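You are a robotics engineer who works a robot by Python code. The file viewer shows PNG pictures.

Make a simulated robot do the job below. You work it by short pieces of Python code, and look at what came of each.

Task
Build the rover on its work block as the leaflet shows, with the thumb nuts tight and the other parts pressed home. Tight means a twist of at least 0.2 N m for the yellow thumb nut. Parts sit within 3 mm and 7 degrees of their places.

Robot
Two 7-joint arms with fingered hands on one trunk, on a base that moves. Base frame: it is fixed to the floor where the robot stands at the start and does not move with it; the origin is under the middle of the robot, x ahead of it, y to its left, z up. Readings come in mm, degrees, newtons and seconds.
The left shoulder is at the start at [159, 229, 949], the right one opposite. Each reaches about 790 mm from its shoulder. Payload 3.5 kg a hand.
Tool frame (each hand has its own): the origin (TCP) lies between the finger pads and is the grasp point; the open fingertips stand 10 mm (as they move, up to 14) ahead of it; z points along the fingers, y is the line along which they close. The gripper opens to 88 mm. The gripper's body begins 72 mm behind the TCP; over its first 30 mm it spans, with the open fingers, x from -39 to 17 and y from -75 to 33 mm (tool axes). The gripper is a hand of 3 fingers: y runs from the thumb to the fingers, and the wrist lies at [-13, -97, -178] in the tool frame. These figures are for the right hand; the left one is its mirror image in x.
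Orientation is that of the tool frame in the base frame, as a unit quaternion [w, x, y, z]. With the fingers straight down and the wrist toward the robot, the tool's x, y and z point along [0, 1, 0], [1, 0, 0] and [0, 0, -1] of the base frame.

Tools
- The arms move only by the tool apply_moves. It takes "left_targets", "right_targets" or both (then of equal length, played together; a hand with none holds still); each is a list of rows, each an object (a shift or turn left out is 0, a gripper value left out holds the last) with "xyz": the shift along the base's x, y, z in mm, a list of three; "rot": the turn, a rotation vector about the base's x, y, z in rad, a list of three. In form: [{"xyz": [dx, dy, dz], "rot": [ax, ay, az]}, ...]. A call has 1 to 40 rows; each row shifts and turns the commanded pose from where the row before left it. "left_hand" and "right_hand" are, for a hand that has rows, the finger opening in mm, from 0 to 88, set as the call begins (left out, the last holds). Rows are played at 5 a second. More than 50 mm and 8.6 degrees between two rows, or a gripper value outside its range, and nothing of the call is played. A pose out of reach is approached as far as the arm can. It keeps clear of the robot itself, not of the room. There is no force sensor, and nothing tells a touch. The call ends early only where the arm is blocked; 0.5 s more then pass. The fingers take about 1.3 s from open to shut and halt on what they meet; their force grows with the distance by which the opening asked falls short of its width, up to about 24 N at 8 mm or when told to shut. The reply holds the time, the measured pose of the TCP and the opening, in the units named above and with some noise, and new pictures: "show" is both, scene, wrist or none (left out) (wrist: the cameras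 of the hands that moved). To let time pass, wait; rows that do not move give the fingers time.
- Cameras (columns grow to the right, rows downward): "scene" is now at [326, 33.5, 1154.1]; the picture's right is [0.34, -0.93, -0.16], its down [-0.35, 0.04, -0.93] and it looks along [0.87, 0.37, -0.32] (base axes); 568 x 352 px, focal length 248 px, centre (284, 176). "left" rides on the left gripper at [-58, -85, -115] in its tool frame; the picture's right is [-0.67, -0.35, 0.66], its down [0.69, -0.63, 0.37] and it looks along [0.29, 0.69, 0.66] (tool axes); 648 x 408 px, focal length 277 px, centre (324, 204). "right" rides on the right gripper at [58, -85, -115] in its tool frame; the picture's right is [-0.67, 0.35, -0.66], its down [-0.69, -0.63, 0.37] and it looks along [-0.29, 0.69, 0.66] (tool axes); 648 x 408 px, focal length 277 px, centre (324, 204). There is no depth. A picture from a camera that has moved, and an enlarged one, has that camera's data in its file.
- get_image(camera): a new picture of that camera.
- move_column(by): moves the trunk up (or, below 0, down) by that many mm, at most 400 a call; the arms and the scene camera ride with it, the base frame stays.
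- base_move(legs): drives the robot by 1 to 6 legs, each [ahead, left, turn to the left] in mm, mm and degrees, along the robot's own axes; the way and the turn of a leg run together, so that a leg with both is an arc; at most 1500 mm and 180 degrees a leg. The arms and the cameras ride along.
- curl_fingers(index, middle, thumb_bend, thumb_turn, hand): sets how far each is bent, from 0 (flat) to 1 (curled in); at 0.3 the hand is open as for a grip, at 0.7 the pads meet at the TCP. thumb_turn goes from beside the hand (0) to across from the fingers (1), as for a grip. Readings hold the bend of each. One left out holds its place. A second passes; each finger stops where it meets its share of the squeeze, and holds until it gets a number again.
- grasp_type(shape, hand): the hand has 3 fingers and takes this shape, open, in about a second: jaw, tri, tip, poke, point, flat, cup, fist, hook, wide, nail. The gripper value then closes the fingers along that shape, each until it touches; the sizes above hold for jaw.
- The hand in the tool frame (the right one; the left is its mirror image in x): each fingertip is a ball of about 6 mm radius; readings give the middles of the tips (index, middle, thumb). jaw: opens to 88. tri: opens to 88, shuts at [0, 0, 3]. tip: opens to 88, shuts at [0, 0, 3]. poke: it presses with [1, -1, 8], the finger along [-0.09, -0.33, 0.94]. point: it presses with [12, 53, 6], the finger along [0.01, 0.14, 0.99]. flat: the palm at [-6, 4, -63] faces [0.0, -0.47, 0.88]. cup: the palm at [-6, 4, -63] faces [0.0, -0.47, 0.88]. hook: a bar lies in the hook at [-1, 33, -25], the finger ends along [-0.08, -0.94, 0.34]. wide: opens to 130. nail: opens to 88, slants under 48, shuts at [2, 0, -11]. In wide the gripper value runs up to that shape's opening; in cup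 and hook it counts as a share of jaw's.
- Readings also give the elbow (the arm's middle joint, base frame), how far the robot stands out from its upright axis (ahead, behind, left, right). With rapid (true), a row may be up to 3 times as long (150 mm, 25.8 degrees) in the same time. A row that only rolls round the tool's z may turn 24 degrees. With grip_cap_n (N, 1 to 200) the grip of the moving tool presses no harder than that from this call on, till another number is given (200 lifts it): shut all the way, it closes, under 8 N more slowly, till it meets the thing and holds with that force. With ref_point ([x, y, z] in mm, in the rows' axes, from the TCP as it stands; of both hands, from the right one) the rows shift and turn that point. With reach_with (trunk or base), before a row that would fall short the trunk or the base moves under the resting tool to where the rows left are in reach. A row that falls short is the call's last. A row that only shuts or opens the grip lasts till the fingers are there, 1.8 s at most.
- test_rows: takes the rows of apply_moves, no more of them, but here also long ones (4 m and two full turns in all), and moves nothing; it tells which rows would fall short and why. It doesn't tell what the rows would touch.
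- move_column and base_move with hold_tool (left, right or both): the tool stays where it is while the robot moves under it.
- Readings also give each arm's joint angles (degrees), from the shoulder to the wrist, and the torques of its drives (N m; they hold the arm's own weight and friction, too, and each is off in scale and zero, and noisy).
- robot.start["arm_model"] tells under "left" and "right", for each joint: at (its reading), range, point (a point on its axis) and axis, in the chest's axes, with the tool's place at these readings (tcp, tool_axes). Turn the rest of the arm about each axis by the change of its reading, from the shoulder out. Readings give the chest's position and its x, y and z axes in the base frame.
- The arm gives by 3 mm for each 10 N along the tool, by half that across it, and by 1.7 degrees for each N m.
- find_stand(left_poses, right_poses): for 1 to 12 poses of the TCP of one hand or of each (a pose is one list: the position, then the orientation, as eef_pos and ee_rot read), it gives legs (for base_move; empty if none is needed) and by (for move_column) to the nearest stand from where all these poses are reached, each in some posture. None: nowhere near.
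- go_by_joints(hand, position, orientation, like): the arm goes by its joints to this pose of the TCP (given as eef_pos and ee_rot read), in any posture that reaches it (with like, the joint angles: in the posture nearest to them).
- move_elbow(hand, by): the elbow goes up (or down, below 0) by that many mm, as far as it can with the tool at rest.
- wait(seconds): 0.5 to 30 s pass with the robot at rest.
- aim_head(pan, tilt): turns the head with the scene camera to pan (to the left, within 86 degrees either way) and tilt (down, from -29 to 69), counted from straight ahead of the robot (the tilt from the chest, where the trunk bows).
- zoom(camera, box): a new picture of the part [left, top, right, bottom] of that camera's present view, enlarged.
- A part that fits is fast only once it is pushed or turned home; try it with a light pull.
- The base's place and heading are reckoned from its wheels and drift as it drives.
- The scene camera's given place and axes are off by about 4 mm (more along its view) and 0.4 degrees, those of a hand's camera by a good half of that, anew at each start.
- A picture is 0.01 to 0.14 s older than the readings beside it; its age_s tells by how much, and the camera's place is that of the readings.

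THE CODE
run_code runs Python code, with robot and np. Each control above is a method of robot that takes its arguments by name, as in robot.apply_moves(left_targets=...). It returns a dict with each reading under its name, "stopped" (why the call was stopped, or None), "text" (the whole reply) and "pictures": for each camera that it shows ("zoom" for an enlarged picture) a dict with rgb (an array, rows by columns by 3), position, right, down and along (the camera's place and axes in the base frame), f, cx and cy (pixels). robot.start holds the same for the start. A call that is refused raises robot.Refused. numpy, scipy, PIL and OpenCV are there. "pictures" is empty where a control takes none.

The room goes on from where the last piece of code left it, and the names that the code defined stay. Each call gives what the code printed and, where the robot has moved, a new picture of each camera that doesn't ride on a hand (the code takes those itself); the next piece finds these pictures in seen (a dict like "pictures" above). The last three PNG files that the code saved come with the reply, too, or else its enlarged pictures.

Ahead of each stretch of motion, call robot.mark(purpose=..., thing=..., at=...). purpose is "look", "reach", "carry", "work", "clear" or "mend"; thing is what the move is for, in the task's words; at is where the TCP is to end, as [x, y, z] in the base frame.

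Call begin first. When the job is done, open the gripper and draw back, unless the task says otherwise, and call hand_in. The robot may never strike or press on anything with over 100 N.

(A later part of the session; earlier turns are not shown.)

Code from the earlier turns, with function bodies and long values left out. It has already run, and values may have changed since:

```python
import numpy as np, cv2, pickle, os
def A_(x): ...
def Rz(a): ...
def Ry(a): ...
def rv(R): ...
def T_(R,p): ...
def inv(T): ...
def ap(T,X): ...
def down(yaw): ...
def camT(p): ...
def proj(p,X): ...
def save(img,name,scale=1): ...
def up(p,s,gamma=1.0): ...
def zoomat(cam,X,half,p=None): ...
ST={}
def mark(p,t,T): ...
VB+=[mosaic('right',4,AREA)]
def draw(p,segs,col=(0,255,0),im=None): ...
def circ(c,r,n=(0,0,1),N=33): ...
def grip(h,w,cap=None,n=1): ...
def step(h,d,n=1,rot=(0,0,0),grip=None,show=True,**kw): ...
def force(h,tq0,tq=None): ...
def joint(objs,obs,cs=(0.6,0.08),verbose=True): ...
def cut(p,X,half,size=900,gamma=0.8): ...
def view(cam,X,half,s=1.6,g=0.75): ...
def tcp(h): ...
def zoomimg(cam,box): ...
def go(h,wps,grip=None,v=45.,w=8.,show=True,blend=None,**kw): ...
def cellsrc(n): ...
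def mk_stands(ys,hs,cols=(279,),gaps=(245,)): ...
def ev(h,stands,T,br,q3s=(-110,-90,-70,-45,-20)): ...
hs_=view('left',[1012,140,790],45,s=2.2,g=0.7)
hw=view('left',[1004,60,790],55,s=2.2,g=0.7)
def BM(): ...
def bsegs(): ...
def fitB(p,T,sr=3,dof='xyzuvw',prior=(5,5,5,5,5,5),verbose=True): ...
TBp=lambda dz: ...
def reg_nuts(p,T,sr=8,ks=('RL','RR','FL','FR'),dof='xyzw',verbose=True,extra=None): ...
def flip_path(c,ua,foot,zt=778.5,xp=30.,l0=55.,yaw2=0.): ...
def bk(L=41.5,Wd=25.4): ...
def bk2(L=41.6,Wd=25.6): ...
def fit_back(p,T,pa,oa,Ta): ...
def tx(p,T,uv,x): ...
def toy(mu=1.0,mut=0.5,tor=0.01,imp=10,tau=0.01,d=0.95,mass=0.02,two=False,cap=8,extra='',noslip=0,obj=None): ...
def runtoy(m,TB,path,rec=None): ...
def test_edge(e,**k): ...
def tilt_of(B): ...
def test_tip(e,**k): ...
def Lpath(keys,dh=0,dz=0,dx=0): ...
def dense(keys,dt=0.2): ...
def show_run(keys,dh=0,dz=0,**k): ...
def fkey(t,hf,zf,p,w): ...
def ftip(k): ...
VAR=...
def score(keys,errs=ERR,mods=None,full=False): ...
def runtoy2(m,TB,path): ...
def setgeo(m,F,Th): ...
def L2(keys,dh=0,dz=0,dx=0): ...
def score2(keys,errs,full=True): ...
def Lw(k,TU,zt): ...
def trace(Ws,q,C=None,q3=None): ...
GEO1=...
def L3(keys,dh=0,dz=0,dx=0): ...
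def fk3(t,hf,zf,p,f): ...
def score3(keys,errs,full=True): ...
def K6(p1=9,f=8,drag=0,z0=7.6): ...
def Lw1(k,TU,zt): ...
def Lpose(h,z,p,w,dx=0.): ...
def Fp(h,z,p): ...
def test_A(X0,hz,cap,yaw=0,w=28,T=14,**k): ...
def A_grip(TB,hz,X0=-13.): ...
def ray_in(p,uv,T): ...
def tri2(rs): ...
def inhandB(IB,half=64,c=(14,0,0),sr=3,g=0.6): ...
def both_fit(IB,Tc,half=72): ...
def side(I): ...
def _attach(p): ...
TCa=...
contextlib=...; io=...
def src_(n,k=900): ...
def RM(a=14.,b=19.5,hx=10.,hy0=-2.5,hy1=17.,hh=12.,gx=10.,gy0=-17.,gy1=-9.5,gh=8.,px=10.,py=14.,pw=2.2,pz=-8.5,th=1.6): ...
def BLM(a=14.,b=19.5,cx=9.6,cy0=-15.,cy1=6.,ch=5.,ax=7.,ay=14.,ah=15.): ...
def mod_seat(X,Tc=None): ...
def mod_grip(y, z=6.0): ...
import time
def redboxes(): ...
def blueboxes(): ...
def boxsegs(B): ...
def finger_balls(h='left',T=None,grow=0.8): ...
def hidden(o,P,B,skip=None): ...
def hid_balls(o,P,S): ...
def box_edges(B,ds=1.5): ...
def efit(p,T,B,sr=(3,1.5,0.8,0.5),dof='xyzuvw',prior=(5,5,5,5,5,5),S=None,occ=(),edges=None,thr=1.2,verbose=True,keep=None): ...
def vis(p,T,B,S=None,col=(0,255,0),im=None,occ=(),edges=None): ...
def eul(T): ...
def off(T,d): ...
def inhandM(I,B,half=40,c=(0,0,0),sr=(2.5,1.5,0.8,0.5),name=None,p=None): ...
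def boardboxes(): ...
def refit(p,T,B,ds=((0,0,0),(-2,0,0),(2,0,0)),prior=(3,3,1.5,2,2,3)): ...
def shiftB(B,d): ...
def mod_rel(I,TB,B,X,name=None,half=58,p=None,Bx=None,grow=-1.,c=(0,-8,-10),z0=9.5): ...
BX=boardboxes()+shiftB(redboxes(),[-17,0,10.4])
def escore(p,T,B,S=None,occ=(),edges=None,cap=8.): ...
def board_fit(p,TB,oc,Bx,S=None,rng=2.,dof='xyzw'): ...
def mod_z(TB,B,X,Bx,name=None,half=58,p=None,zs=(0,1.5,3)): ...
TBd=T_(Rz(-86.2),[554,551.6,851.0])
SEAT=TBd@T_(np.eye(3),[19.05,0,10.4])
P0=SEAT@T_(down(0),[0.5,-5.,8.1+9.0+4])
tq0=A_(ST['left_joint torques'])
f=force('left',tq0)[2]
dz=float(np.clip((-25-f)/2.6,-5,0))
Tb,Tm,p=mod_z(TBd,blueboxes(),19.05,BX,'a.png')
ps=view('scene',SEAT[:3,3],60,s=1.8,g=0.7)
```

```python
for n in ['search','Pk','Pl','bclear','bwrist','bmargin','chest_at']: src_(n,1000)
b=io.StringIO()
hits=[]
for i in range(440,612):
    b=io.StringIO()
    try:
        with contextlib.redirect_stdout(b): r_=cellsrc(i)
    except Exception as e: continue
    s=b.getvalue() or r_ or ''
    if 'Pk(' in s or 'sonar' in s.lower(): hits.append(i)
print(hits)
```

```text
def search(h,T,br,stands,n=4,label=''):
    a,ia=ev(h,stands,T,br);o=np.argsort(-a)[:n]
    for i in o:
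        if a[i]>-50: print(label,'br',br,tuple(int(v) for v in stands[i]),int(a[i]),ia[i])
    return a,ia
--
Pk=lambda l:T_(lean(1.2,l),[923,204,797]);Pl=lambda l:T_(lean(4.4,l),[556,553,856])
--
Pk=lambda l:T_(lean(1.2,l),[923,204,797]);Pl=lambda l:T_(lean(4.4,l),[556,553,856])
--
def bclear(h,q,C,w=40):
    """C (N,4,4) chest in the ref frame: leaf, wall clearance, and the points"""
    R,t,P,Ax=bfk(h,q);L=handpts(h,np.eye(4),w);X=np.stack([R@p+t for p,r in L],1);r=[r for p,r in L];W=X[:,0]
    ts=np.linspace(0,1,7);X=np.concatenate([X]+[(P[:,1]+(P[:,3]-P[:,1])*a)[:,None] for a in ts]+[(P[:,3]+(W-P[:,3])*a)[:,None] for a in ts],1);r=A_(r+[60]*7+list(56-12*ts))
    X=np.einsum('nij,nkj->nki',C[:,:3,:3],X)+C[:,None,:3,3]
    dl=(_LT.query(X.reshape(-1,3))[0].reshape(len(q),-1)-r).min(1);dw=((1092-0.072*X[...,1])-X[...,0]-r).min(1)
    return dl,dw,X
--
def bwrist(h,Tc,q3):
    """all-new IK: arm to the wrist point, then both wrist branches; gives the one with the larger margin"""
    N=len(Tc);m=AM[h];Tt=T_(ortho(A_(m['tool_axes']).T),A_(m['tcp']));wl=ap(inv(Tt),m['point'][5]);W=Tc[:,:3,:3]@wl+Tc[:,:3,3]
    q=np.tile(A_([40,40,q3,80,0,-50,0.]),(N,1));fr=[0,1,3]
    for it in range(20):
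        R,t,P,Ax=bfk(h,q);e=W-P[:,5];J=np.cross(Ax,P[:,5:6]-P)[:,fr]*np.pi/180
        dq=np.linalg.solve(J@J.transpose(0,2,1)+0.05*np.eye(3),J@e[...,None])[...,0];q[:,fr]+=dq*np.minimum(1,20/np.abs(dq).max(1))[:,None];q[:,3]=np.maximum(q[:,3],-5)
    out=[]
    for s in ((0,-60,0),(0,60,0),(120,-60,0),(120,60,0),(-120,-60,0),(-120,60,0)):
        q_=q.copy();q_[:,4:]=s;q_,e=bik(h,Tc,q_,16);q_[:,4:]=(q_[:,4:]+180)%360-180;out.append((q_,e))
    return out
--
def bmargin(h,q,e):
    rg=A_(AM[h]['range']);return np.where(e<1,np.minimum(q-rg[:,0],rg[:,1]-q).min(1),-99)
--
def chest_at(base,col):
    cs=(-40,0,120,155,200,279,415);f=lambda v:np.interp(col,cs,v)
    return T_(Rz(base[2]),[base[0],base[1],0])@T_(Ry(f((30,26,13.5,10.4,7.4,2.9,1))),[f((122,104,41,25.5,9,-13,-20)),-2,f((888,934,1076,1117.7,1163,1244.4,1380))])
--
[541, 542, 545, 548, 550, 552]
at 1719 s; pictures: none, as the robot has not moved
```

```python
for i in (541,542,545,548,550,552):
    b=io.StringIO()
    with contextlib.redirect_stdout(b): r_=cellsrc(i)
    print(i,(b.getvalue() or r_)[:980]);print('--')
```

```text
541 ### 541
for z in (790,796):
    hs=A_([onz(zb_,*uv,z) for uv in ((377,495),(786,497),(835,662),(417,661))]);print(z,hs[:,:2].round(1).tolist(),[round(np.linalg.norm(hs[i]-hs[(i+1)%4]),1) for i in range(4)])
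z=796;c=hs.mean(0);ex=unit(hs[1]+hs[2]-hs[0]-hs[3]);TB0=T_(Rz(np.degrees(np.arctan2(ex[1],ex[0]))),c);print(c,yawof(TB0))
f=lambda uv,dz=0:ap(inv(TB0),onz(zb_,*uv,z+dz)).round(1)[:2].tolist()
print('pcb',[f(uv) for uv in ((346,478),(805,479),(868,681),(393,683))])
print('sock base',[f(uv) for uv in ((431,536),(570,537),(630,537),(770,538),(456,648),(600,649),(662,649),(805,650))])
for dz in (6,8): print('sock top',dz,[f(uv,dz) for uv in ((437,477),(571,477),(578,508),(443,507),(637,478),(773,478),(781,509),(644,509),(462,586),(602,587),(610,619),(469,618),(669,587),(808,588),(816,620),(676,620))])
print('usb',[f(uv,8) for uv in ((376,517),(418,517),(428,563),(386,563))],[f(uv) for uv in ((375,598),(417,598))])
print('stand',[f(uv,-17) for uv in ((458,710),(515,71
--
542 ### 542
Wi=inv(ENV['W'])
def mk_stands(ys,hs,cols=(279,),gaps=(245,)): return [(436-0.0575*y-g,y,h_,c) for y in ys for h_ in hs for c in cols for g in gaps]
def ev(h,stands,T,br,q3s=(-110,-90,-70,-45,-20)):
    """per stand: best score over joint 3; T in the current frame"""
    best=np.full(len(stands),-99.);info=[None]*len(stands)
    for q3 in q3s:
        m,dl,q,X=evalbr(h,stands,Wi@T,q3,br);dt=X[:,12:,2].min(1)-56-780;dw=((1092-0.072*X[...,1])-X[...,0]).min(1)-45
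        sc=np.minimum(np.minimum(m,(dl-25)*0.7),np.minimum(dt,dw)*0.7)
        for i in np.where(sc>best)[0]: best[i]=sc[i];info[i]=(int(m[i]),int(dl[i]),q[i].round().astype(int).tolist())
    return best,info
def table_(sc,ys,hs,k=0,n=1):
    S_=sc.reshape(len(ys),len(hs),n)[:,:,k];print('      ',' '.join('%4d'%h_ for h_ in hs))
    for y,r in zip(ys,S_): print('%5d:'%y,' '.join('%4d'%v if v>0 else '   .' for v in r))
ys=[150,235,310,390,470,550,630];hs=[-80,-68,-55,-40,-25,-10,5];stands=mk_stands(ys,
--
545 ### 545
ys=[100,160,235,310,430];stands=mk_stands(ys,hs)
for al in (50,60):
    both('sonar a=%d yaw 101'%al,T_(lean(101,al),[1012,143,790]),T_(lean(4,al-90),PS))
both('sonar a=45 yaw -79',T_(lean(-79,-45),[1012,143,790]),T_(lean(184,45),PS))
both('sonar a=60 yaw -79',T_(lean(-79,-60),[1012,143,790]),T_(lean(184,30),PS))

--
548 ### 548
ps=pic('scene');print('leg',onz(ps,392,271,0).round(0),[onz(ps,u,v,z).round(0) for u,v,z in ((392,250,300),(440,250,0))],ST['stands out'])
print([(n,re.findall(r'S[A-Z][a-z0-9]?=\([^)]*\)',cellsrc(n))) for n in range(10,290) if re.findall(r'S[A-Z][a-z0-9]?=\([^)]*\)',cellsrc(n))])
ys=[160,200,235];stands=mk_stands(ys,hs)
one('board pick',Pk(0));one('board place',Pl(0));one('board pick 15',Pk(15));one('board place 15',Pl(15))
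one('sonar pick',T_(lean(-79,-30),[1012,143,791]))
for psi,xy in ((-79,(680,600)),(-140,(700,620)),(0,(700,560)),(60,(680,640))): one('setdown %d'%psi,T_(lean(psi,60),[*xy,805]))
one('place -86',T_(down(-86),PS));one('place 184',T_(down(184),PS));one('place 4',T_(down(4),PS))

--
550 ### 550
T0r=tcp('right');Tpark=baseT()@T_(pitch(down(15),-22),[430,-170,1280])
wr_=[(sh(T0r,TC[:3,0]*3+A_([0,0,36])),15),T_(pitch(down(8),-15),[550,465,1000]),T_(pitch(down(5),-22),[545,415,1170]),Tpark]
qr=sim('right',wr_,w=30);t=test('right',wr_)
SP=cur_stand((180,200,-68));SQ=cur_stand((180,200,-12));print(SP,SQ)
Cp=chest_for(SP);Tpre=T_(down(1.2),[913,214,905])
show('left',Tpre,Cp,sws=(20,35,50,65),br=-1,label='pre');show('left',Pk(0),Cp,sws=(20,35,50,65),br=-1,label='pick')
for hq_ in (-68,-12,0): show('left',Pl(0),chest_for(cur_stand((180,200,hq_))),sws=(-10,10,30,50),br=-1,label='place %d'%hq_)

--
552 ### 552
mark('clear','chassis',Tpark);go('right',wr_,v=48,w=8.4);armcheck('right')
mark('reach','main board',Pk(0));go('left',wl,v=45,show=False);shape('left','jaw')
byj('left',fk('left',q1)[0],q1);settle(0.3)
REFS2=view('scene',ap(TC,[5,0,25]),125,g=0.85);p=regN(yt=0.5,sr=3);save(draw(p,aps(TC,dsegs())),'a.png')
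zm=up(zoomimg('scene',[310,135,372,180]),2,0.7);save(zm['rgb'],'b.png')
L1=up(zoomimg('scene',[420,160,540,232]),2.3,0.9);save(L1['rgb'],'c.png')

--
at 1719 s; pictures: none, as the robot has not moved
```

```python
TCa=T_(Rz(-85.5),TCa[:3,3]+[1,0,0])
SON=T_(np.c_[[0,0,1],[np.cos(np.radians(101)),np.sin(np.radians(101)),0],[np.cos(np.radians(191)),np.sin(np.radians(191)),0]],[1010,145,788])
print(np.linalg.det(SON[:3,:3]))
SONP=TCa@T_(np.eye(3),[59,0,57])
def son_grip(al,sg):
    a=np.radians(al);z=A_([-np.cos(a),0,-np.sin(a)]);y=A_([0,sg,0]);return T_(np.c_[np.cross(y,z),y,z],[0,0,0])
def best(h,T,stands,brs=(-1,1),q3s=None):
    q3s=q3s or ((-110,-85,-60,-30,0))
    R=[ev(h,stands,T,br,q3s) for br in brs];k=int(np.argmax([r[0].max() for r in R]));i=int(R[k][0].argmax())
    return '%3d br%+d %s %s n>8:%d'%(R[k][0][i],brs[k],tuple(int(v) for v in stands[i]),R[k][1][i],(R[k][0]>8).sum())
stP=mk_stands([0,80,160,260,380,500],[-85,-60,-30,0,30,60,85],cols=(200,279,400),gaps=(240,))
stQ=mk_stands([160,300,440,560,700,820],[-85,-60,-30,0,30,60,85],cols=(200,279,400),gaps=(245,))
t0=time.time()
for h in ('left','right'):
    for sg in (1,-1):
        for al in (30,45,60):
            g=son_grip(al,sg);print(h,sg,al,'pick',best(h,SON@g,stP));print('          place',best(h,SONP@g,stQ))
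print(time.time()-t0)
```

```text
1.0
left 1 30 pick  17 br+1 (196, 0, -85, 200) (53, 44, [2, 93, -85, 56, -89, 48, -24]) n>8:2
          place -22 br-1 (173, 300, -60, 400) (-15, 0, [-5, 51, -60, 101, 100, -180, -172]) n>8:0
left 1 45 pick  15 br+1 (196, 0, -85, 200) (46, 41, [3, 93, -85, 64, -118, 50, 11]) n>8:3
          place  -5 br-1 (158, 560, 0, 279) (0, 18, [69, -24, -85, 35, 68, -129, 113]) n>8:0
left 1 60 pick   0 br+1 (196, 0, -85, 200) (25, 25, [4, 88, -85, 65, -139, 62, 32]) n>8:0
          place   9 br-1 (150, 700, -30, 279) (19, 35, [73, -3, -85, 45, 89, -128, 136]) n>8:50
left -1 30 pick  27 br+1 (186, 160, -85, 279) (30, 55, [0, 76, -85, 33, 63, 41, 11]) n>8:8
          place  -5 br-1 (165, 440, -85, 279) (-5, 18, [-29, 52, 0, 99, 170, -168, 9]) n>8:0
left -1 45 pick  38 br+1 (186, 160, -85, 279) (45, 67, [-1, 78, -85, 48, 101, 42, -36]) n>8:14
          place  -2 br+1 (158, 560, -85, 279) (6, 22, [-14, 52, 0, 96, -155, 157, 43]) n>8:0
left -1 60 pick  23 br+1 (186, 160, -85, 279) (46, 51, [0, 75, -85, 50, 117, 54, -67]) n>8:10
          place  -6 br-1 (150, 700, -85, 279) (7, 17, [7, 47, 0, 83, 153, -156, -8]) n>8:0
right 1 30 pick  14 br-1 (196, 0, 85, 200) (22, 41, [7, 93, -85, 51, -102, -51, -150]) n>8:1
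          place -31 br+1 (165, 440, 30, 400) (49, -9, [-10, 27, -30, 87, 86, 3, 3]) n>8:0
right 1 45 pick  22 br+1 (196, 0, 85, 279) (34, 50, [15, 73, -110, 37, 85, 54, -26]) n>8:5
          place -21 br+1 (150, 700, -30, 400) (12, 1, [55, 4, -110, 15, 1, 50, 106]) n>8:0
right 1 60 pick  11 br-1 (196, 0, 85, 200) (22, 37, [4, 92, -85, 67, -51, -62, 150]) n>8:2
          place  -3 br-1 (150, 700, -30, 279) (37, 21, [80, 32, -110, 80, 104, -4, 30]) n>8:0
right -1 30 pick  41 br+1 (186, 160, 85, 279) (44, 71, [10, 79, -85, 46, -114, 46, -19]) n>8:10
          place  -2 br-1 (150, 700, 85, 200) (26, 22, [-33, 78, -110, 72, -88, -138, 120]) n>8:0
right -1 45 pick  36 br-1 (186, 160, 85, 279) (36, 66, [21, 76, -110, 52, 72, -44, -135]) n>8:12
          place  -4 br-1 (150, 700, 85, 200) (34, 20, [-31, 88, -110, 85, -102, -114, 113]) n>8:0
right -1 60 pick  12 br-1 (186, 160, 85, 279) (37, 38, [18, 70, -110, 49, 62, -55, -109]) n>8:3
          place  -5 br+1 (173, 300, 85, 200) (1, 18, [-51, 146, -30, 129, 48, 65, -75]) n>8:0
66.74548625946045
at 1719 s; pictures: none, as the robot has not moved
```

```python
for n in ['toy','setgeo','runtoy','runtoy2']: src_(n,2400)
```

```text
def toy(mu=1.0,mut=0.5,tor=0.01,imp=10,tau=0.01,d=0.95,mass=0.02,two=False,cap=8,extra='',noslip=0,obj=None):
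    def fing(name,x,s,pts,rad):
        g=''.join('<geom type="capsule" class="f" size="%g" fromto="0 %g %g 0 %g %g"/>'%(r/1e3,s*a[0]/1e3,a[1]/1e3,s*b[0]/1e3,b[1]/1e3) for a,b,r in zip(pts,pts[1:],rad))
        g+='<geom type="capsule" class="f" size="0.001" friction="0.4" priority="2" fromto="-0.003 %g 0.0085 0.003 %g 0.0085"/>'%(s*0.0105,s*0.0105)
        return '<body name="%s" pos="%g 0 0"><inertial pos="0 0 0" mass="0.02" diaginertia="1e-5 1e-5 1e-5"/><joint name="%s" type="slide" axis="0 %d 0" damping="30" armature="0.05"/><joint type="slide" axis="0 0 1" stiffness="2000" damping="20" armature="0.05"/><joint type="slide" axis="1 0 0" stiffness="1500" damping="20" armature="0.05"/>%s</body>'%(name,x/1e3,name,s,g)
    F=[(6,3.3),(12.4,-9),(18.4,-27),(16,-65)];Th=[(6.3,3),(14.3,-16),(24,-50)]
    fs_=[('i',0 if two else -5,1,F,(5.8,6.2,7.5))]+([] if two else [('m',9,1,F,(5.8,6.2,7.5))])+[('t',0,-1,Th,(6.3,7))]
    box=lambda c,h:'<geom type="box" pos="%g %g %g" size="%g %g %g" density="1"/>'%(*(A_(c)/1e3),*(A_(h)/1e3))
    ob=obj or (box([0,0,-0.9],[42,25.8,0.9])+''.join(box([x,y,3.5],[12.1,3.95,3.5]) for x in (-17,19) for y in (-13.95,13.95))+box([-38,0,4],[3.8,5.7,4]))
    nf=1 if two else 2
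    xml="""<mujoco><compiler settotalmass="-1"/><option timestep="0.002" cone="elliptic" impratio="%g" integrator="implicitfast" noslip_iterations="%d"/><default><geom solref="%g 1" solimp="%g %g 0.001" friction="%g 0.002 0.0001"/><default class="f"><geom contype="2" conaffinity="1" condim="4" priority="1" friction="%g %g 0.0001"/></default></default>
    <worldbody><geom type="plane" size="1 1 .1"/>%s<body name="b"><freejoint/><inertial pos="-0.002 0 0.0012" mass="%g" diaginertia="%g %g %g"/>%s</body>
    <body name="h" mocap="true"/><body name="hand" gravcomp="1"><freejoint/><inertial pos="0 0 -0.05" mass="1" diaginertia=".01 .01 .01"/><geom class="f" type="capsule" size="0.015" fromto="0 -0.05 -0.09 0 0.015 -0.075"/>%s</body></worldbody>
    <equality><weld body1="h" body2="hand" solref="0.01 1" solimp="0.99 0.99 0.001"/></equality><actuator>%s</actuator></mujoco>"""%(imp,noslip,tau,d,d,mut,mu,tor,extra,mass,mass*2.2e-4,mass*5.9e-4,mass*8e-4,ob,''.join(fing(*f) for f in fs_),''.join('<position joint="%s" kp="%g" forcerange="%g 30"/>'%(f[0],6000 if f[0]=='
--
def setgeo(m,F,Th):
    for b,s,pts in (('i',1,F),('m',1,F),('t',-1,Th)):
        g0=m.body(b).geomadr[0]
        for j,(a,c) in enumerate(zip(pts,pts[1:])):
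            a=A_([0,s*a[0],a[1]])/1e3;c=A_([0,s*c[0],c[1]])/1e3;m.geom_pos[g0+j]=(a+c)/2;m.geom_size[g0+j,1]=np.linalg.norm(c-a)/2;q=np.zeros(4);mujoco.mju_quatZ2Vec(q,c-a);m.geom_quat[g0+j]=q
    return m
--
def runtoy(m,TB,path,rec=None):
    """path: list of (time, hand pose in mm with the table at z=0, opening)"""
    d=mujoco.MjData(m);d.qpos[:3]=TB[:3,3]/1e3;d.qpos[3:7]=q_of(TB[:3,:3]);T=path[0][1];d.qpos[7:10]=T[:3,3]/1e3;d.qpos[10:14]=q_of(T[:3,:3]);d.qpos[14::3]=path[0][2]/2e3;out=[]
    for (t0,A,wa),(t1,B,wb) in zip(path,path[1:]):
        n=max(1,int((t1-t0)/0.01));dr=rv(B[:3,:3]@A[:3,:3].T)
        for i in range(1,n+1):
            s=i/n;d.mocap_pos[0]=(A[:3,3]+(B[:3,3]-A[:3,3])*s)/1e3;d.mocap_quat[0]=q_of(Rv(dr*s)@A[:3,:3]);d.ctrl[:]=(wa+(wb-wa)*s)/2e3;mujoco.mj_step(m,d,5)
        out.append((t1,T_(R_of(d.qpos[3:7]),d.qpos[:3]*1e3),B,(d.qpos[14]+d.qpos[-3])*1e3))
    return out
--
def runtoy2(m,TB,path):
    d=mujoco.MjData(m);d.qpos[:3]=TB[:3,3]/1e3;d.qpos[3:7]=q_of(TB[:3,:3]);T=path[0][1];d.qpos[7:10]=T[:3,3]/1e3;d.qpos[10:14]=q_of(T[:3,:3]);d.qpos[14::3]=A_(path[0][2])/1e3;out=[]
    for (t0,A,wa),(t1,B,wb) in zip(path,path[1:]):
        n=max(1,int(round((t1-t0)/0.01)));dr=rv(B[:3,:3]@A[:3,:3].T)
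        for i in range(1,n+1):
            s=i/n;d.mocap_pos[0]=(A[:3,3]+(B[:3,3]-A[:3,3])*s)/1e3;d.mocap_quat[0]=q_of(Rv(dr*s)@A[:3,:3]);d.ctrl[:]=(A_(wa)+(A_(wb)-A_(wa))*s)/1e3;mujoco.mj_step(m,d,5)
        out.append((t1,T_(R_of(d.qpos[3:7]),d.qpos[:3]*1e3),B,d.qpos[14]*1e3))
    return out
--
at 1719 s; pictures: none, as the robot has not moved
```

```python
zs=zoomat('scene',A_([1010,145,788]),60);ZSON1=zs;save(up(zs,1.8,0.7),'a.png')
z1=zoomimg('scene',[410,232,470,269]);save(up(z1,1.8,0.8),'b.png')
z1=zoomimg('scene',[478,240,568,296]);save(up(z1,1.8,0.8),'c.png')
```

```text
at 1719 s; pictures: a.png, b.png, c.png
```

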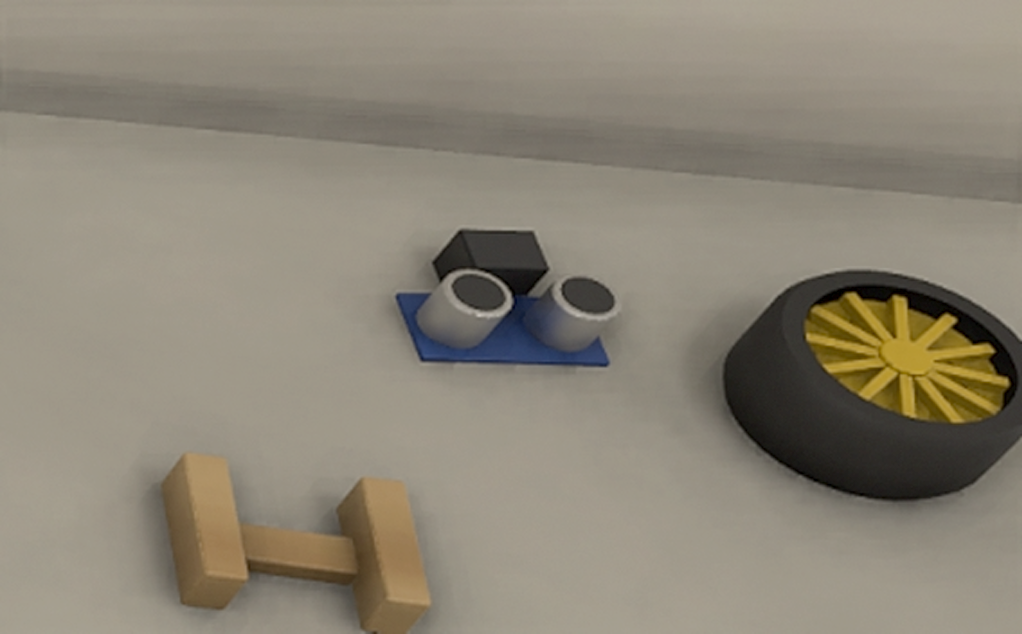

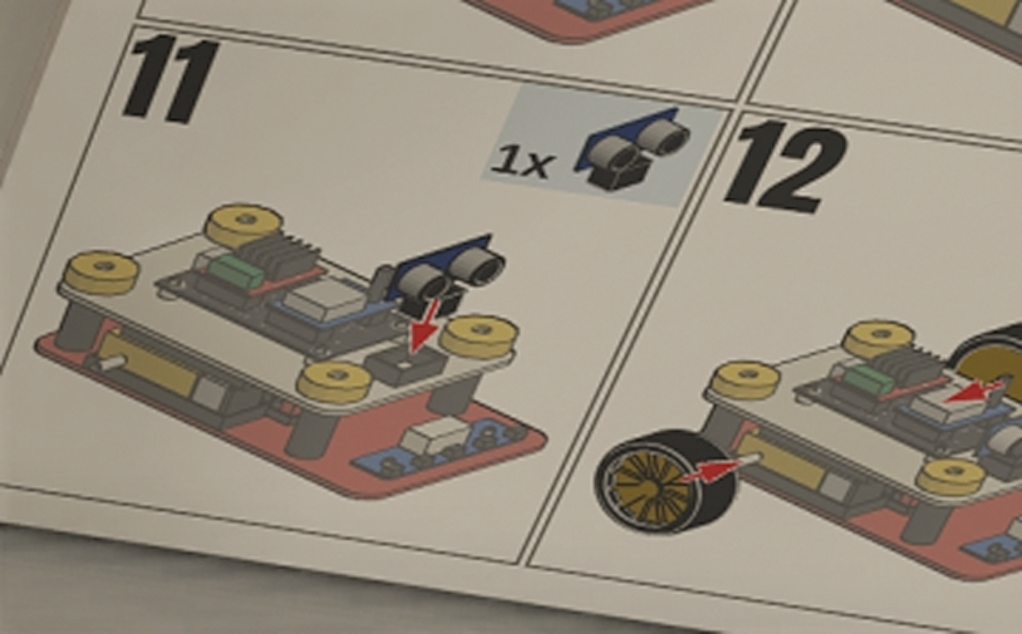

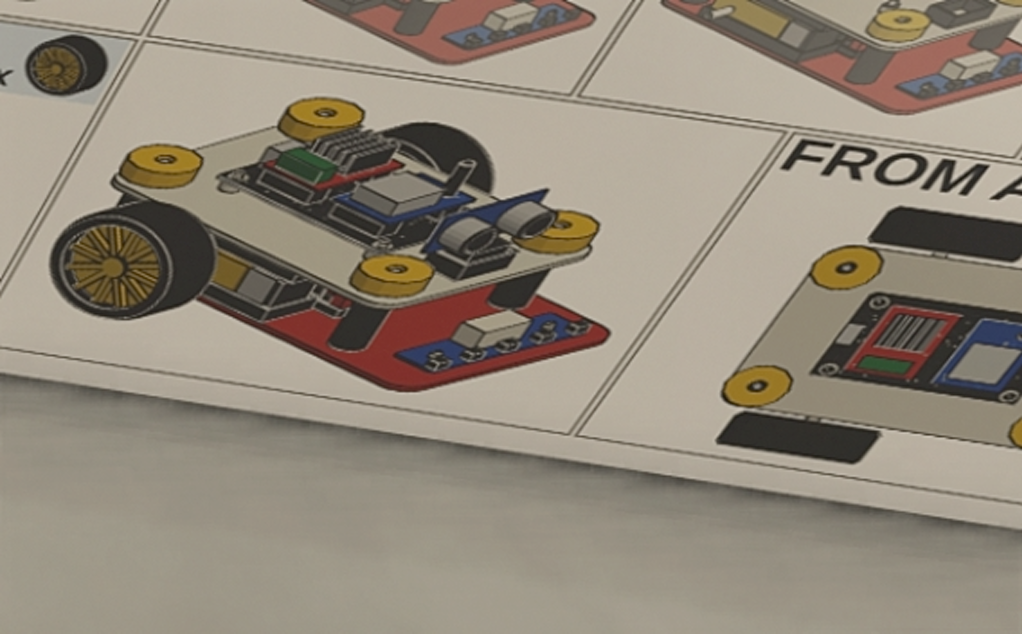

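```python
def ispic(v): return isinstance(v,dict) and 'rgb' in v and 'f' in v
allp=[]
def walk(n,v,d=0):
    if ispic(v): allp.append((n,v))
    elif d<2 and isinstance(v,(list,tuple)) and len(v)<200:
        for i,x in enumerate(v): walk('%s[%d]'%(n,i),x,d+1)
    elif d<2 and isinstance(v,dict) and len(v)<100:
        for k,x in list(v.items()): walk('%s[%r]'%(n,k),x,d+1)
for n,v in list(globals().items()):
    if n not in('allp','robot'): walk(n,v)
out=[]
for n,p_ in allp:
    try:
        X=A_([1010,145,788]);c=ap(inv(camT(p_)),X);uv=proj(p_,X);H_,W_w=p_['rgb'].shape[:2]
        if c[2]>30 and 0<uv[0]<W_w and 0<uv[1]<H_: out.append((round(np.linalg.norm(c)),round(p_['f']/c[2],2),n,p_.get('cam'),camT(p_)[:3,3].round(0).tolist()))
    except Exception as e: pass
for o in sorted(out)[:25]: print(o)
```

```text
(146, np.float64(11.36), 'VB[6]', 'right', [958.0, 124.0, 923.0])
(310, np.float64(1.9), 'h1', 'left', [815.0, 153.0, 1028.0])
(310, np.float64(4.76), 'hb2', 'left', [815.0, 153.0, 1028.0])
(310, np.float64(15.75), 'hs_', 'left', [815.0, 153.0, 1028.0])
(375, np.float64(1.57), 'VF[3]', 'left', [676.0, 231.0, 936.0])
(376, np.float64(3.48), 'VB[4]', 'right', [834.0, 34.0, 1101.0])
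(443, np.float64(2.03), 'VF[2]', 'left', [702.0, 272.0, 1079.0])
(480, np.float64(1.57), 'dk6', 'left', [766.0, 543.0, 901.0])
(510, np.float64(1.13), 'dk3', 'left', [767.0, 536.0, 1009.0])
(510, np.float64(2.27), 'VD[0]', 'left', [767.0, 536.0, 1009.0])
(691, np.float64(1.82), 'VB[2]', 'right', [665.0, -16.0, 1365.0])
(748, np.float64(1.35), 'VB[3]', 'scene', [601.0, -229.0, 1290.0])
(748, np.float64(1.35), 'VB[5]', 'scene', [602.0, -228.0, 1290.0])
(751, np.float64(1.85), 'RV0', 'right', [385.0, 545.0, 906.0])
(751, np.float64(1.85), 'rv_', 'right', [385.0, 545.0, 906.0])
(757, np.float64(0.42), 'RH', 'right', [669.0, -14.0, 1445.0])
(758, np.float64(1.42), 'E2', 'scene', [561.0, -261.0, 1244.0])
(758, np.float64(1.68), 'VB[0]', 'right', [664.0, -15.0, 1444.0])
(781, np.float64(0.43), 'R0', 'right', [416.0, -74.0, 1246.0])
(790, np.float64(0.38), 'r0', 'right', [400.0, 383.0, 1230.0])
(790, np.float64(1.51), 'VA2[1]', 'right', [400.0, 383.0, 1230.0])
(790, np.float64(1.51), 'VA[5]', 'right', [400.0, 383.0, 1230.0])
(794, np.float64(1.83), 'd2b', 'left', [381.0, 627.0, 830.0])
(826, np.float64(1.44), 'VA[1]', 'right', [393.0, 459.0, 1238.0])
(826, np.float64(1.47), 'VF[1]', 'left', [628.0, 539.0, 1405.0])
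at 1719 s; pictures: none, as the robot has not moved
```

```python
print(hs_['rgb'].shape,VB[6]['rgb'].shape)
save(hs_,'a.png');v6=cut(VB[6],A_([1010,145,788]),45,1100);save(v6,'b.png');save(hw,'c.png')
```

```text
(898, 1426, 3) (1632, 2592, 3)
at 1719 s; pictures: a.png, b.png, c.png
```

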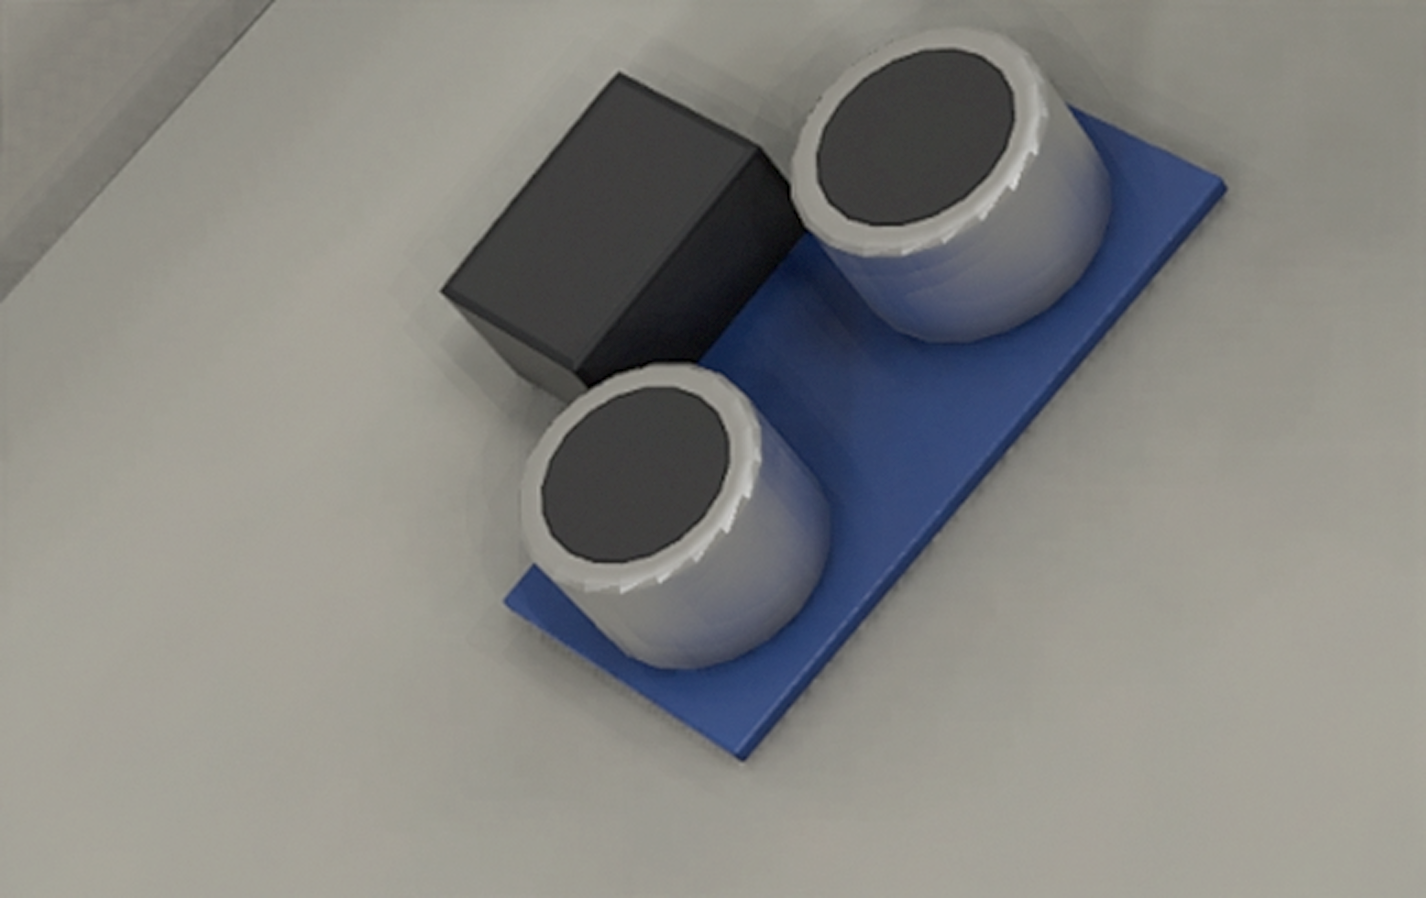

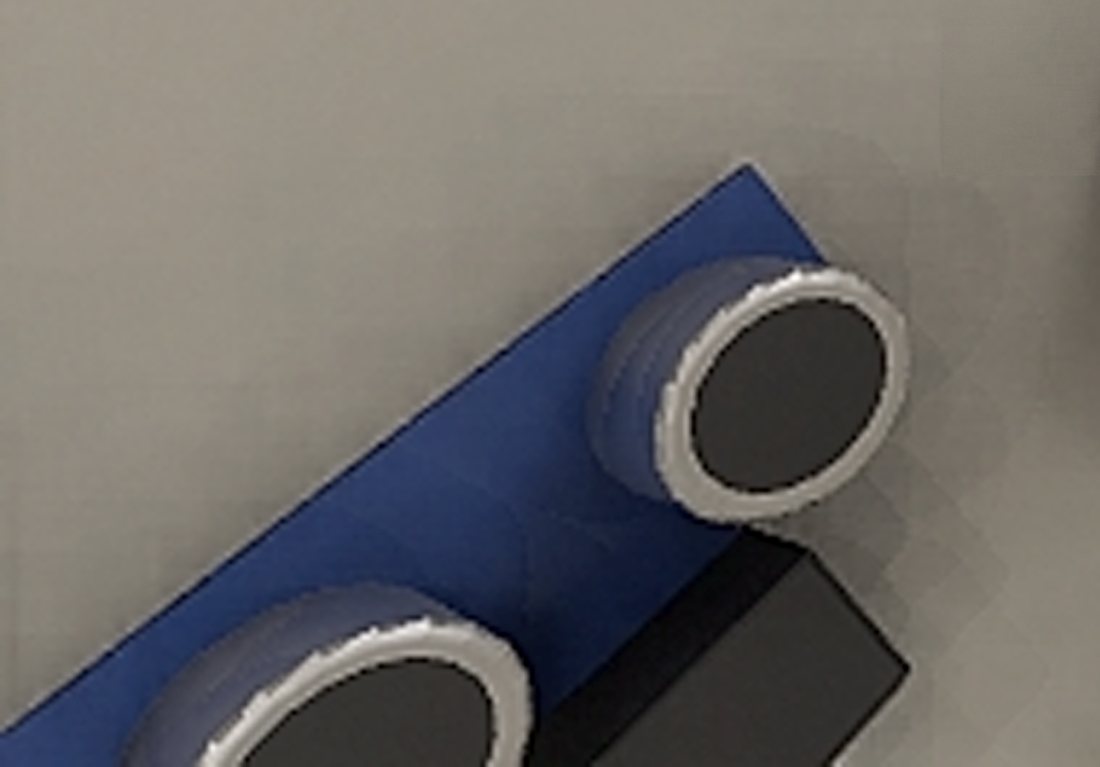

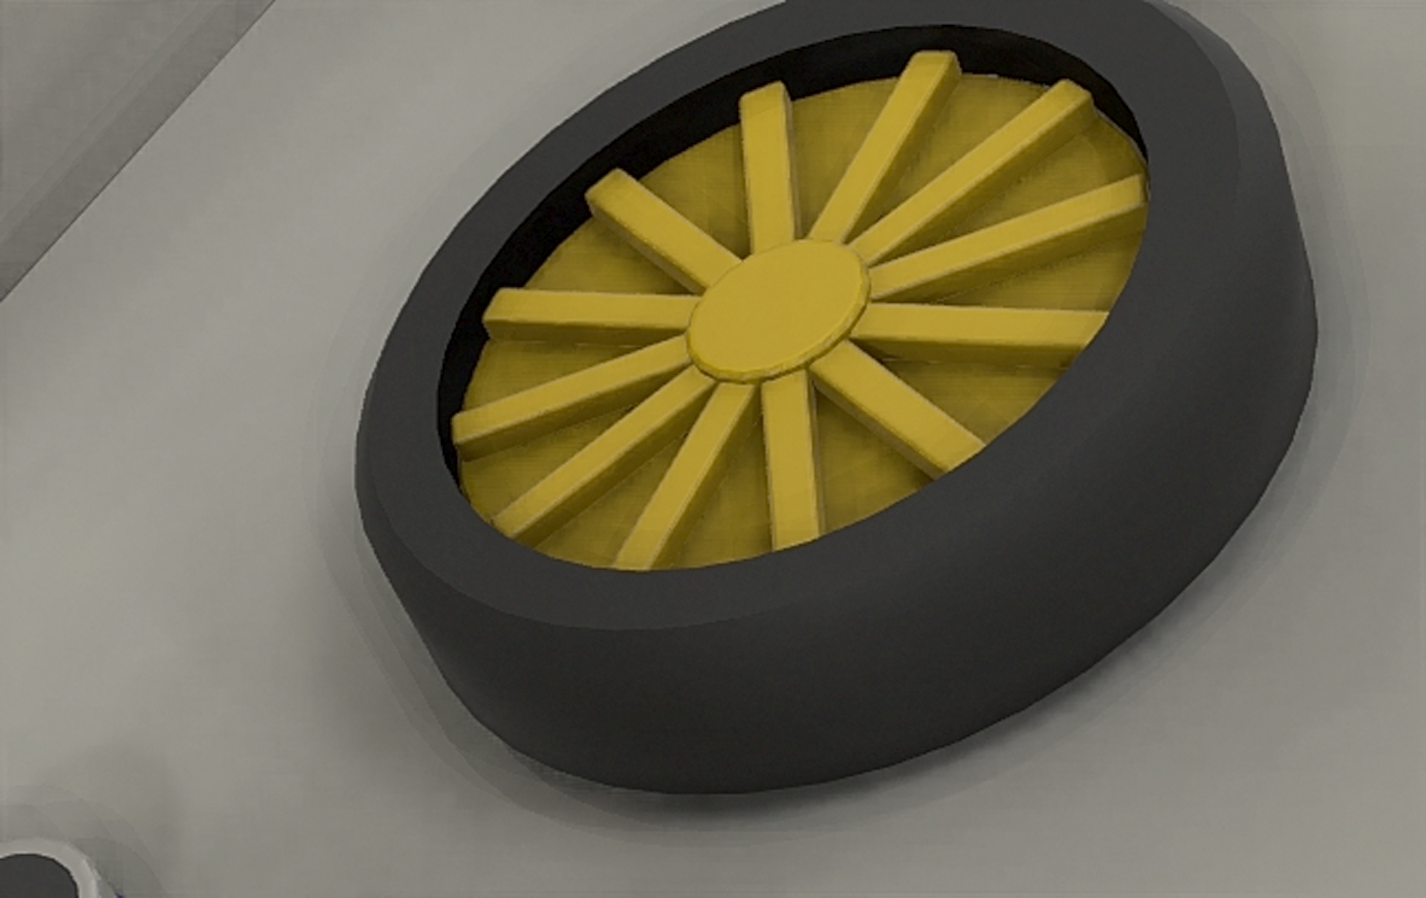

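```python
def SM(b=22.5,zt=10.,zb=-10.,th=1.6,cy=13.,cr=8.,ch=13.6,dr=6.3,pw=9.,px=12.,px0=0.,pz1=-10.,pz0=-22.):
    m={}
    for s,n in((1,'L'),(-1,'R')):
        m['Pt'+n]=[th,s*b,zt];m['pt'+n]=[0,s*b,zt];m['Pb'+n]=[th,s*b,zb]
        m['Gt'+n]=[px,s*pw,pz1];m['Gb'+n]=[px,s*pw,pz0];m['gt'+n]=[th,s*pw,pz1];m['gb'+n]=[px0,s*pw,pz0]
        m['D'+n]=A_(circ([ch,s*cy,0],dr,n=[1,0,0],N=48));m['B'+n]=A_(circ([th,s*cy,0],cr,n=[1,0,0],N=48));m['C'+n]=('cyl',A_([th,s*cy,0]),A_([ch,s*cy,0]),cr)
    return m
hs2=dict(hs_,px=2.5);v62=dict(v6,px=4.);zs2=dict(up(ZSON1,1.8,0.7),px=1.5)
o1={'PtR':(1220,180),'ptR':(1227,189),'PtL':(741,750),'ptL':(743,761),'PbL':(504,601),'GbR':(619,73),'GbL':(441,292),'GtL':(579,372),'GtR':(760,150),'gtR':(807,233),'gbL':(513,369),
 'DL':[(540,490),(560,428),(612,393),(665,386),(712,406),(730,455),(710,515),(660,553),(610,563),(560,543)],'DR':[(816,160),(840,98),(890,58),(945,48),(997,68),(1015,115),(992,178),(940,216),(888,226),(835,205)],
 'BL':[(690,668),(760,645),(812,590),(831,535),(640,658)],'BR':[(955,343),(1030,320),(1090,262),(1111,200),(905,331)],'CL':[(790,440),(575,606)],'CR':[(1075,112),(845,281)]}
o2={'PtL':(750,166),'GtL':(812,549),'GbL':(912,667),'gtL':(745,524),'DL':[(690,425),(715,350),(765,308),(822,295),(872,320),(888,368),(865,435),(815,478),(755,494),(705,470)],'BL':[(586,410),(610,335),(680,272),(755,255),(605,470)]}
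o3={'PbL':(397,294),'PtL':(421,358),'PtR':(608,363),'GbL':(460,230),'GbR':(535,231),'GtR':(548,268),'gbL':(434,265)}
T0=T_(SON[:3,:3],[1010,145,780.5]);DS0=dict(b=22.5,zt=10.,zb=-10.,th=1.6,cy=13.,cr=8.,ch=13.6,dr=6.3,pw=9.,px=12.,px0=0.,pz1=-10.,pz0=-22.)
U=joint({'S':dict(T=T0,m=SM,dims=DS0,dsig=3.,prior=[0.3,20,20,5,3,3])},[(hs2,{'S':o1}),(v62,{'S':o2}),(zs2,{'S':o3})],cs=(8,0.8))
TS1,DS1=U['S'];print(TS1.round(3))
M_=SM(**DS1);save(draw(dict(hs_,rgb=hs_['rgb']),[]),'a.png') if False else None
```

```text
S [1016.37  143.29  780.5 ] [ 178.74  -85.65 -168.61] sd [0.3  6.45 6.41 0.56 0.8  0.6 ] {'b': 22.39, 'zt': 11.26, 'zb': -9.93, 'th': 1.26, 'cy': 13.07, 'cr': 8.05, 'ch': 13.3, 'dr': 6.17, 'pw': 8.8, 'px': 10.69, 'px0': -0.99, 'pz1': -10.4, 'pz0': -23.06}
 rms 0.38 [('s2.gbL', 1.12), ('l0.gtR', 1.0), ('s2.GbR', 0.57)] cam dev [9.7  6.17 2.75]
[[  -0.07   -0.18   -0.98 1016.37]
 [  -0.01    0.98   -0.17  143.29]
 [   1.      0.     -0.08  780.5 ]
 [   0.      0.      0.      1.  ]]
at 1719 s; pictures: none, as the robot has not moved
```

```python
print(VAR,GEO1 if len(str(GEO1))<400 else str(GEO1)[:400]);
import mujoco
def son_obj(c):
    box=lambda p,h:'<geom type="box" pos="%g %g %g" size="%g %g %g" density="1"/>'%(*((A_(p)-c)/1e3),*(A_(h)/1e3))
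    cyl=lambda y:'<geom type="cylinder" fromto="%g %g %g %g %g %g" size="0.008" density="1"/>'%(*((A_([1.6,y,0])-c)/1e3),*((A_([13.4,y,0])-c)/1e3))
    return box([0.8,0,0.5],[0.8,22.5,10.5])+cyl(13)+cyl(-13)+box([5,0,-16.7],[6,9,6.4])
CO=A_([7.3,0,-5.])
def son_G(al,hx,dz=0.,sg=-1):
    g=son_grip(al,sg);g[:3,3]=A_([hx,0,dz])-g[:3,:3]@A_([2,0,3.]);return g
def test_son(kw,al,hx,dz,cap,hold=4.):
    m=toy(obj=son_obj(CO),cap=cap,mass=0.012,**kw)
    S0=T_(np.c_[[0,0,1],[0,1,0],[-1,0,0]],[0,0,0])@T_(Ry(2.6),[0,0,0]);S0[2,3]=0.55
    g=son_G(al,hx,dz);G=S0@g;SU=T_(Rz(0),[0,0,23.1]);
    path=[(0,G,56),(0.3,G,56),(1.3,G,20),(1.6,G,20),(2.2,off(G,[0,0,35]),20),(2.2+hold*0.6,off(SU@g,[0,0,25]),20),(2.2+hold,off(SU@g,[0,0,25]),20)]
    o=runtoy(m,S0@T_(np.eye(3),CO),path);s=''
    for t,Tb,Th_,w in o[2:]:
        E=inv(g)@inv(inv(Th_)@Tb@T_(np.eye(3),-CO));E=inv(g@inv(Th_)@Tb@T_(np.eye(3),-CO)) ;E=g@inv(Th_)@Tb@T_(np.eye(3),-CO)
        s+=' | %s %s'%(E[:3,3].round(1),np.degrees(rv(E[:3,:3])).round(0))
    return s
for kw in (VAR if isinstance(VAR,list) else list(VAR.values()))[:5]:
    print(kw)
    for al,hx,dz in ((20,9.7,0),(20,9.7,1.5),(10,8.7,1.)): print('  ',al,dz,test_son(kw,al,hx,dz,6))
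```

```text
[{'mu': 0.6, 'mut': 0.4, 'imp': 10, 'cap': 5}, {'mu': 1, 'mut': 0.5, 'imp': 10, 'cap': 5}, {'mu': 1.5, 'mut': 0.5, 'imp': 10, 'cap': 5}, {'mu': 1, 'mut': 1, 'imp': 10, 'cap': 5}, {'mu': 1.0, 'mut': 0.3, 'imp': 5, 'cap': 5}, {'mu': 2, 'mut': 0.8, 'imp': 20, 'cap': 5}] [([(6, 3.3), (11.5, -8.5), (16, -27.6), (5, -65)], [(6.3, 2), (9, -18), (10, -50)]), ([(6, 3.3), (13, -8), (18, -27), (8, -65)], [(6.3, 2), (10, -18), (12, -50)])]
{'mu': 0.6, 'mut': 0.4, 'imp': 10, 'cap': 5}
Traceback (most recent call last):
  File "code663", line 22, in <module>
    for al,hx,dz in ((20,9.7,0),(20,9.7,1.5),(10,8.7,1.)): print('  ',al,dz,test_son(kw,al,hx,dz,6))
                                                                            ~~~~~~~~^^^^^^^^^^^^^^^
  File "code663", line 11, in test_son
    m=toy(obj=son_obj(CO),cap=cap,mass=0.012,**kw)
TypeError: toy() got multiple values for keyword argument 'cap'
at 1719 s; pictures: none, as the robot has not moved
```

```python
def test_son(kw,al,hx,dz,cap,hold=4.):
    m=setgeo(toy(obj=son_obj(CO),mass=0.012,**dict(kw,cap=cap)),*GEO1[0])
    S0=T_(np.c_[[0,0,1],[0,1,0],[-1,0,0]],[0,0,0])@T_(Ry(2.6),[0,0,0]);S0[2,3]=0.55
    g=son_G(al,hx,dz);G=S0@g;SU=T_(Rz(0),[0,0,23.1]);
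    path=[(0,G,56),(0.3,G,56),(1.3,G,20),(1.6,G,20),(2.2,off(G,[0,0,35]),20),(2.2+hold*0.6,off(SU@g,[0,0,25]),20),(2.2+hold,off(SU@g,[0,0,25]),20)]
    o=runtoy(m,S0@T_(np.eye(3),CO),path);s=''
    for t,Tb,Th_,w in (o[2],o[4],o[5]):
        E=g@inv(Th_)@Tb@T_(np.eye(3),-CO)
        s+=' | %s %s'%(E[:3,3].round(1),np.degrees(rv(E[:3,:3])).round(0))
    return s
S0=T_(np.c_[[0,0,1],[0,1,0],[-1,0,0]],[0,0,0])@T_(Ry(2.6),[0,0,0]);print(ap(S0,[[0,0,11],[-1,0,-23]]))
for kw in VAR[:3]+VAR[4:]:
    print(kw)
    for al,hx,dz in ((20,9.7,0),(20,9.7,1.5),(20,9.7,-1.5),(10,8.7,1.)): print('  ',al,dz,test_son(kw,al,hx,dz,6))
```

```text
[[-10.99   0.     0.5 ]
 [ 22.93   0.    -2.04]]
{'mu': 0.6, 'mut': 0.4, 'imp': 10, 'cap': 5}
   20 0  | [-0.   2.4  0. ] [ 0. -5. -0.] | [  1.5  14.2 -16. ] [-41. -12.  -2.] | [  2.3  22.4 -24.4] [-62. -13.  -1.]
   20 1.5  | [ 0.   2.7 -0.5] [ 0. -5. -0.] | [  2.   22.8 -47.6] [-73. -70. -70.] | [  2.   22.8 -47.6] [-73. -70. -70.]
   20 -1.5  | [-0.1  0.9  0.6] [ 0. -5. -0.] | [-1.5 -1.   7.5] [17. -9. -0.] | [-1.5 -0.7  7.8] [17. -9. -1.]
   10 1.0  | [ 0.   2.5 -0.4] [ 1. -5. -0.] | [  1.1  28.8 -47.6] [-88. -59. -84.] | [  1.1  28.8 -47.6] [-88. -59. -84.]
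{'mu': 1, 'mut': 0.5, 'imp': 10, 'cap': 5}
   20 0  | [-0.   2.3 -0.1] [ 0. -5. -0.] | [ 0.7  4.  -4.5] [ -9. -11.  -2.] | [-16.4  15.6 -47.6] [-59. -78. -56.]
   20 1.5  | [-0.   2.6 -0.4] [ 0. -5. -0.] | [-10.2  17.5 -47.6] [-58. -79. -55.] | [-10.2  17.5 -47.6] [-58. -79. -55.]
   20 -1.5  | [-0.   1.4  0.2] [ 1. -5. -0.] | [-0.7  1.   2.9] [  8. -10.  -0.] | [-1.3 -0.6  6.6] [ 19. -12.   0.]
   10 1.0  | [ 0.   2.5 -0.2] [ 0. -5. -0.] | [  3.4  17.7 -24.9] [-62. -19.  -4.] | [  3.6  17.5 -24.8] [-61. -19.  -4.]
{'mu': 1.5, 'mut': 0.5, 'imp': 10, 'cap': 5}
   20 0  | [-0.   2.2 -0.1] [ 0. -5. -0.] | [ 0.9  4.4 -4.7] [ -8. -15.  -2.] | [ 2.   1.8 -7.6] [-18. -18.  -4.]
   20 1.5  | [-0.   2.  -0.4] [ 0. -5. -0.] | [ -9.8   7.4 -36.1] [-39. -61. -13.] | [-14.    7.1 -47.6] [-27. -90. -26.]
   20 -1.5  | [-0.   1.2  0.3] [ 1. -5. -0.] | [-0.7  1.4  2.1] [  7. -13.  -0.] | [-1.5 -1.9  4.4] [ 15. -15.   0.]
   10 1.0  | [ 0.   2.4 -0.3] [ 0. -5. -0.] | [ 0.8  2.3 -5.7] [-13.  -8.  -2.] | [  5.4   4.6 -24.5] [-38.  -1.   1.]
{'mu': 1.0, 'mut': 0.3, 'imp': 5, 'cap': 5}
   20 0  | [ 0.   2.3 -0.3] [-0. -6. -0.] | [  3.2  29.8 -47.6] [-73. -70. -70.] | [  3.2  29.8 -47.6] [-73. -70. -70.]
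   20 1.5  | [ 0.1  2.6 -0.9] [-1. -6. -0.] | [ 13.3  20.2 -47.6] [-41. -86. -39.] | [ 13.3  20.2 -47.6] [-41. -86. -39.]
   20 -1.5  | [-0.   1.4  0.4] [ 1. -6. -0.] | [-2.2 -0.4  6.9] [ 15. -14.  -0.] | [-3.3  1.5  9.2] [  6. -17.  -2.]
   10 1.0  | [ 0.1  2.6 -0.7] [-1. -5. -0.] | [  0.9  19.6 -47.6] [-43. -85. -41.] | [  0.9  19.6 -47.6] [-43. -85. -41.]
{'mu': 2, 'mut': 0.8, 'imp': 20, 'cap': 5}
   20 0  | [-0.   1.6  0. ] [ 1. -5. -0.] | [ 0.3  5.  -2. ] [ -2. -11.  -1.] | [ 1.1  4.3 -4.7] [ -7. -16.  -2.]
   20 1.5  | [-0.   2.6 -0.2] [ 1. -5. -0.] | [ 0.6  4.3 -3.2] [ -4. -11.  -1.] | [ 1.4  3.6 -5.5] [ -9. -14.  -2.]
   20 -1.5  | [-0.   0.9  0.2] [ 1. -5. -0.] | [-0.1  2.7 -0.1] [  2. -11.  -1.] | [-0.5  1.6  1.1] [  6. -14.  -1.]
   10 1.0  | [-0.   1.4 -0.1] [ 1. -5. -0.] | [ 0.3  5.2 -2.3] [-3. -7. -1.] | [ 0.6  4.3 -4. ] [-8. -8. -2.]
at 1719 s; pictures: none, as the robot has not moved
```

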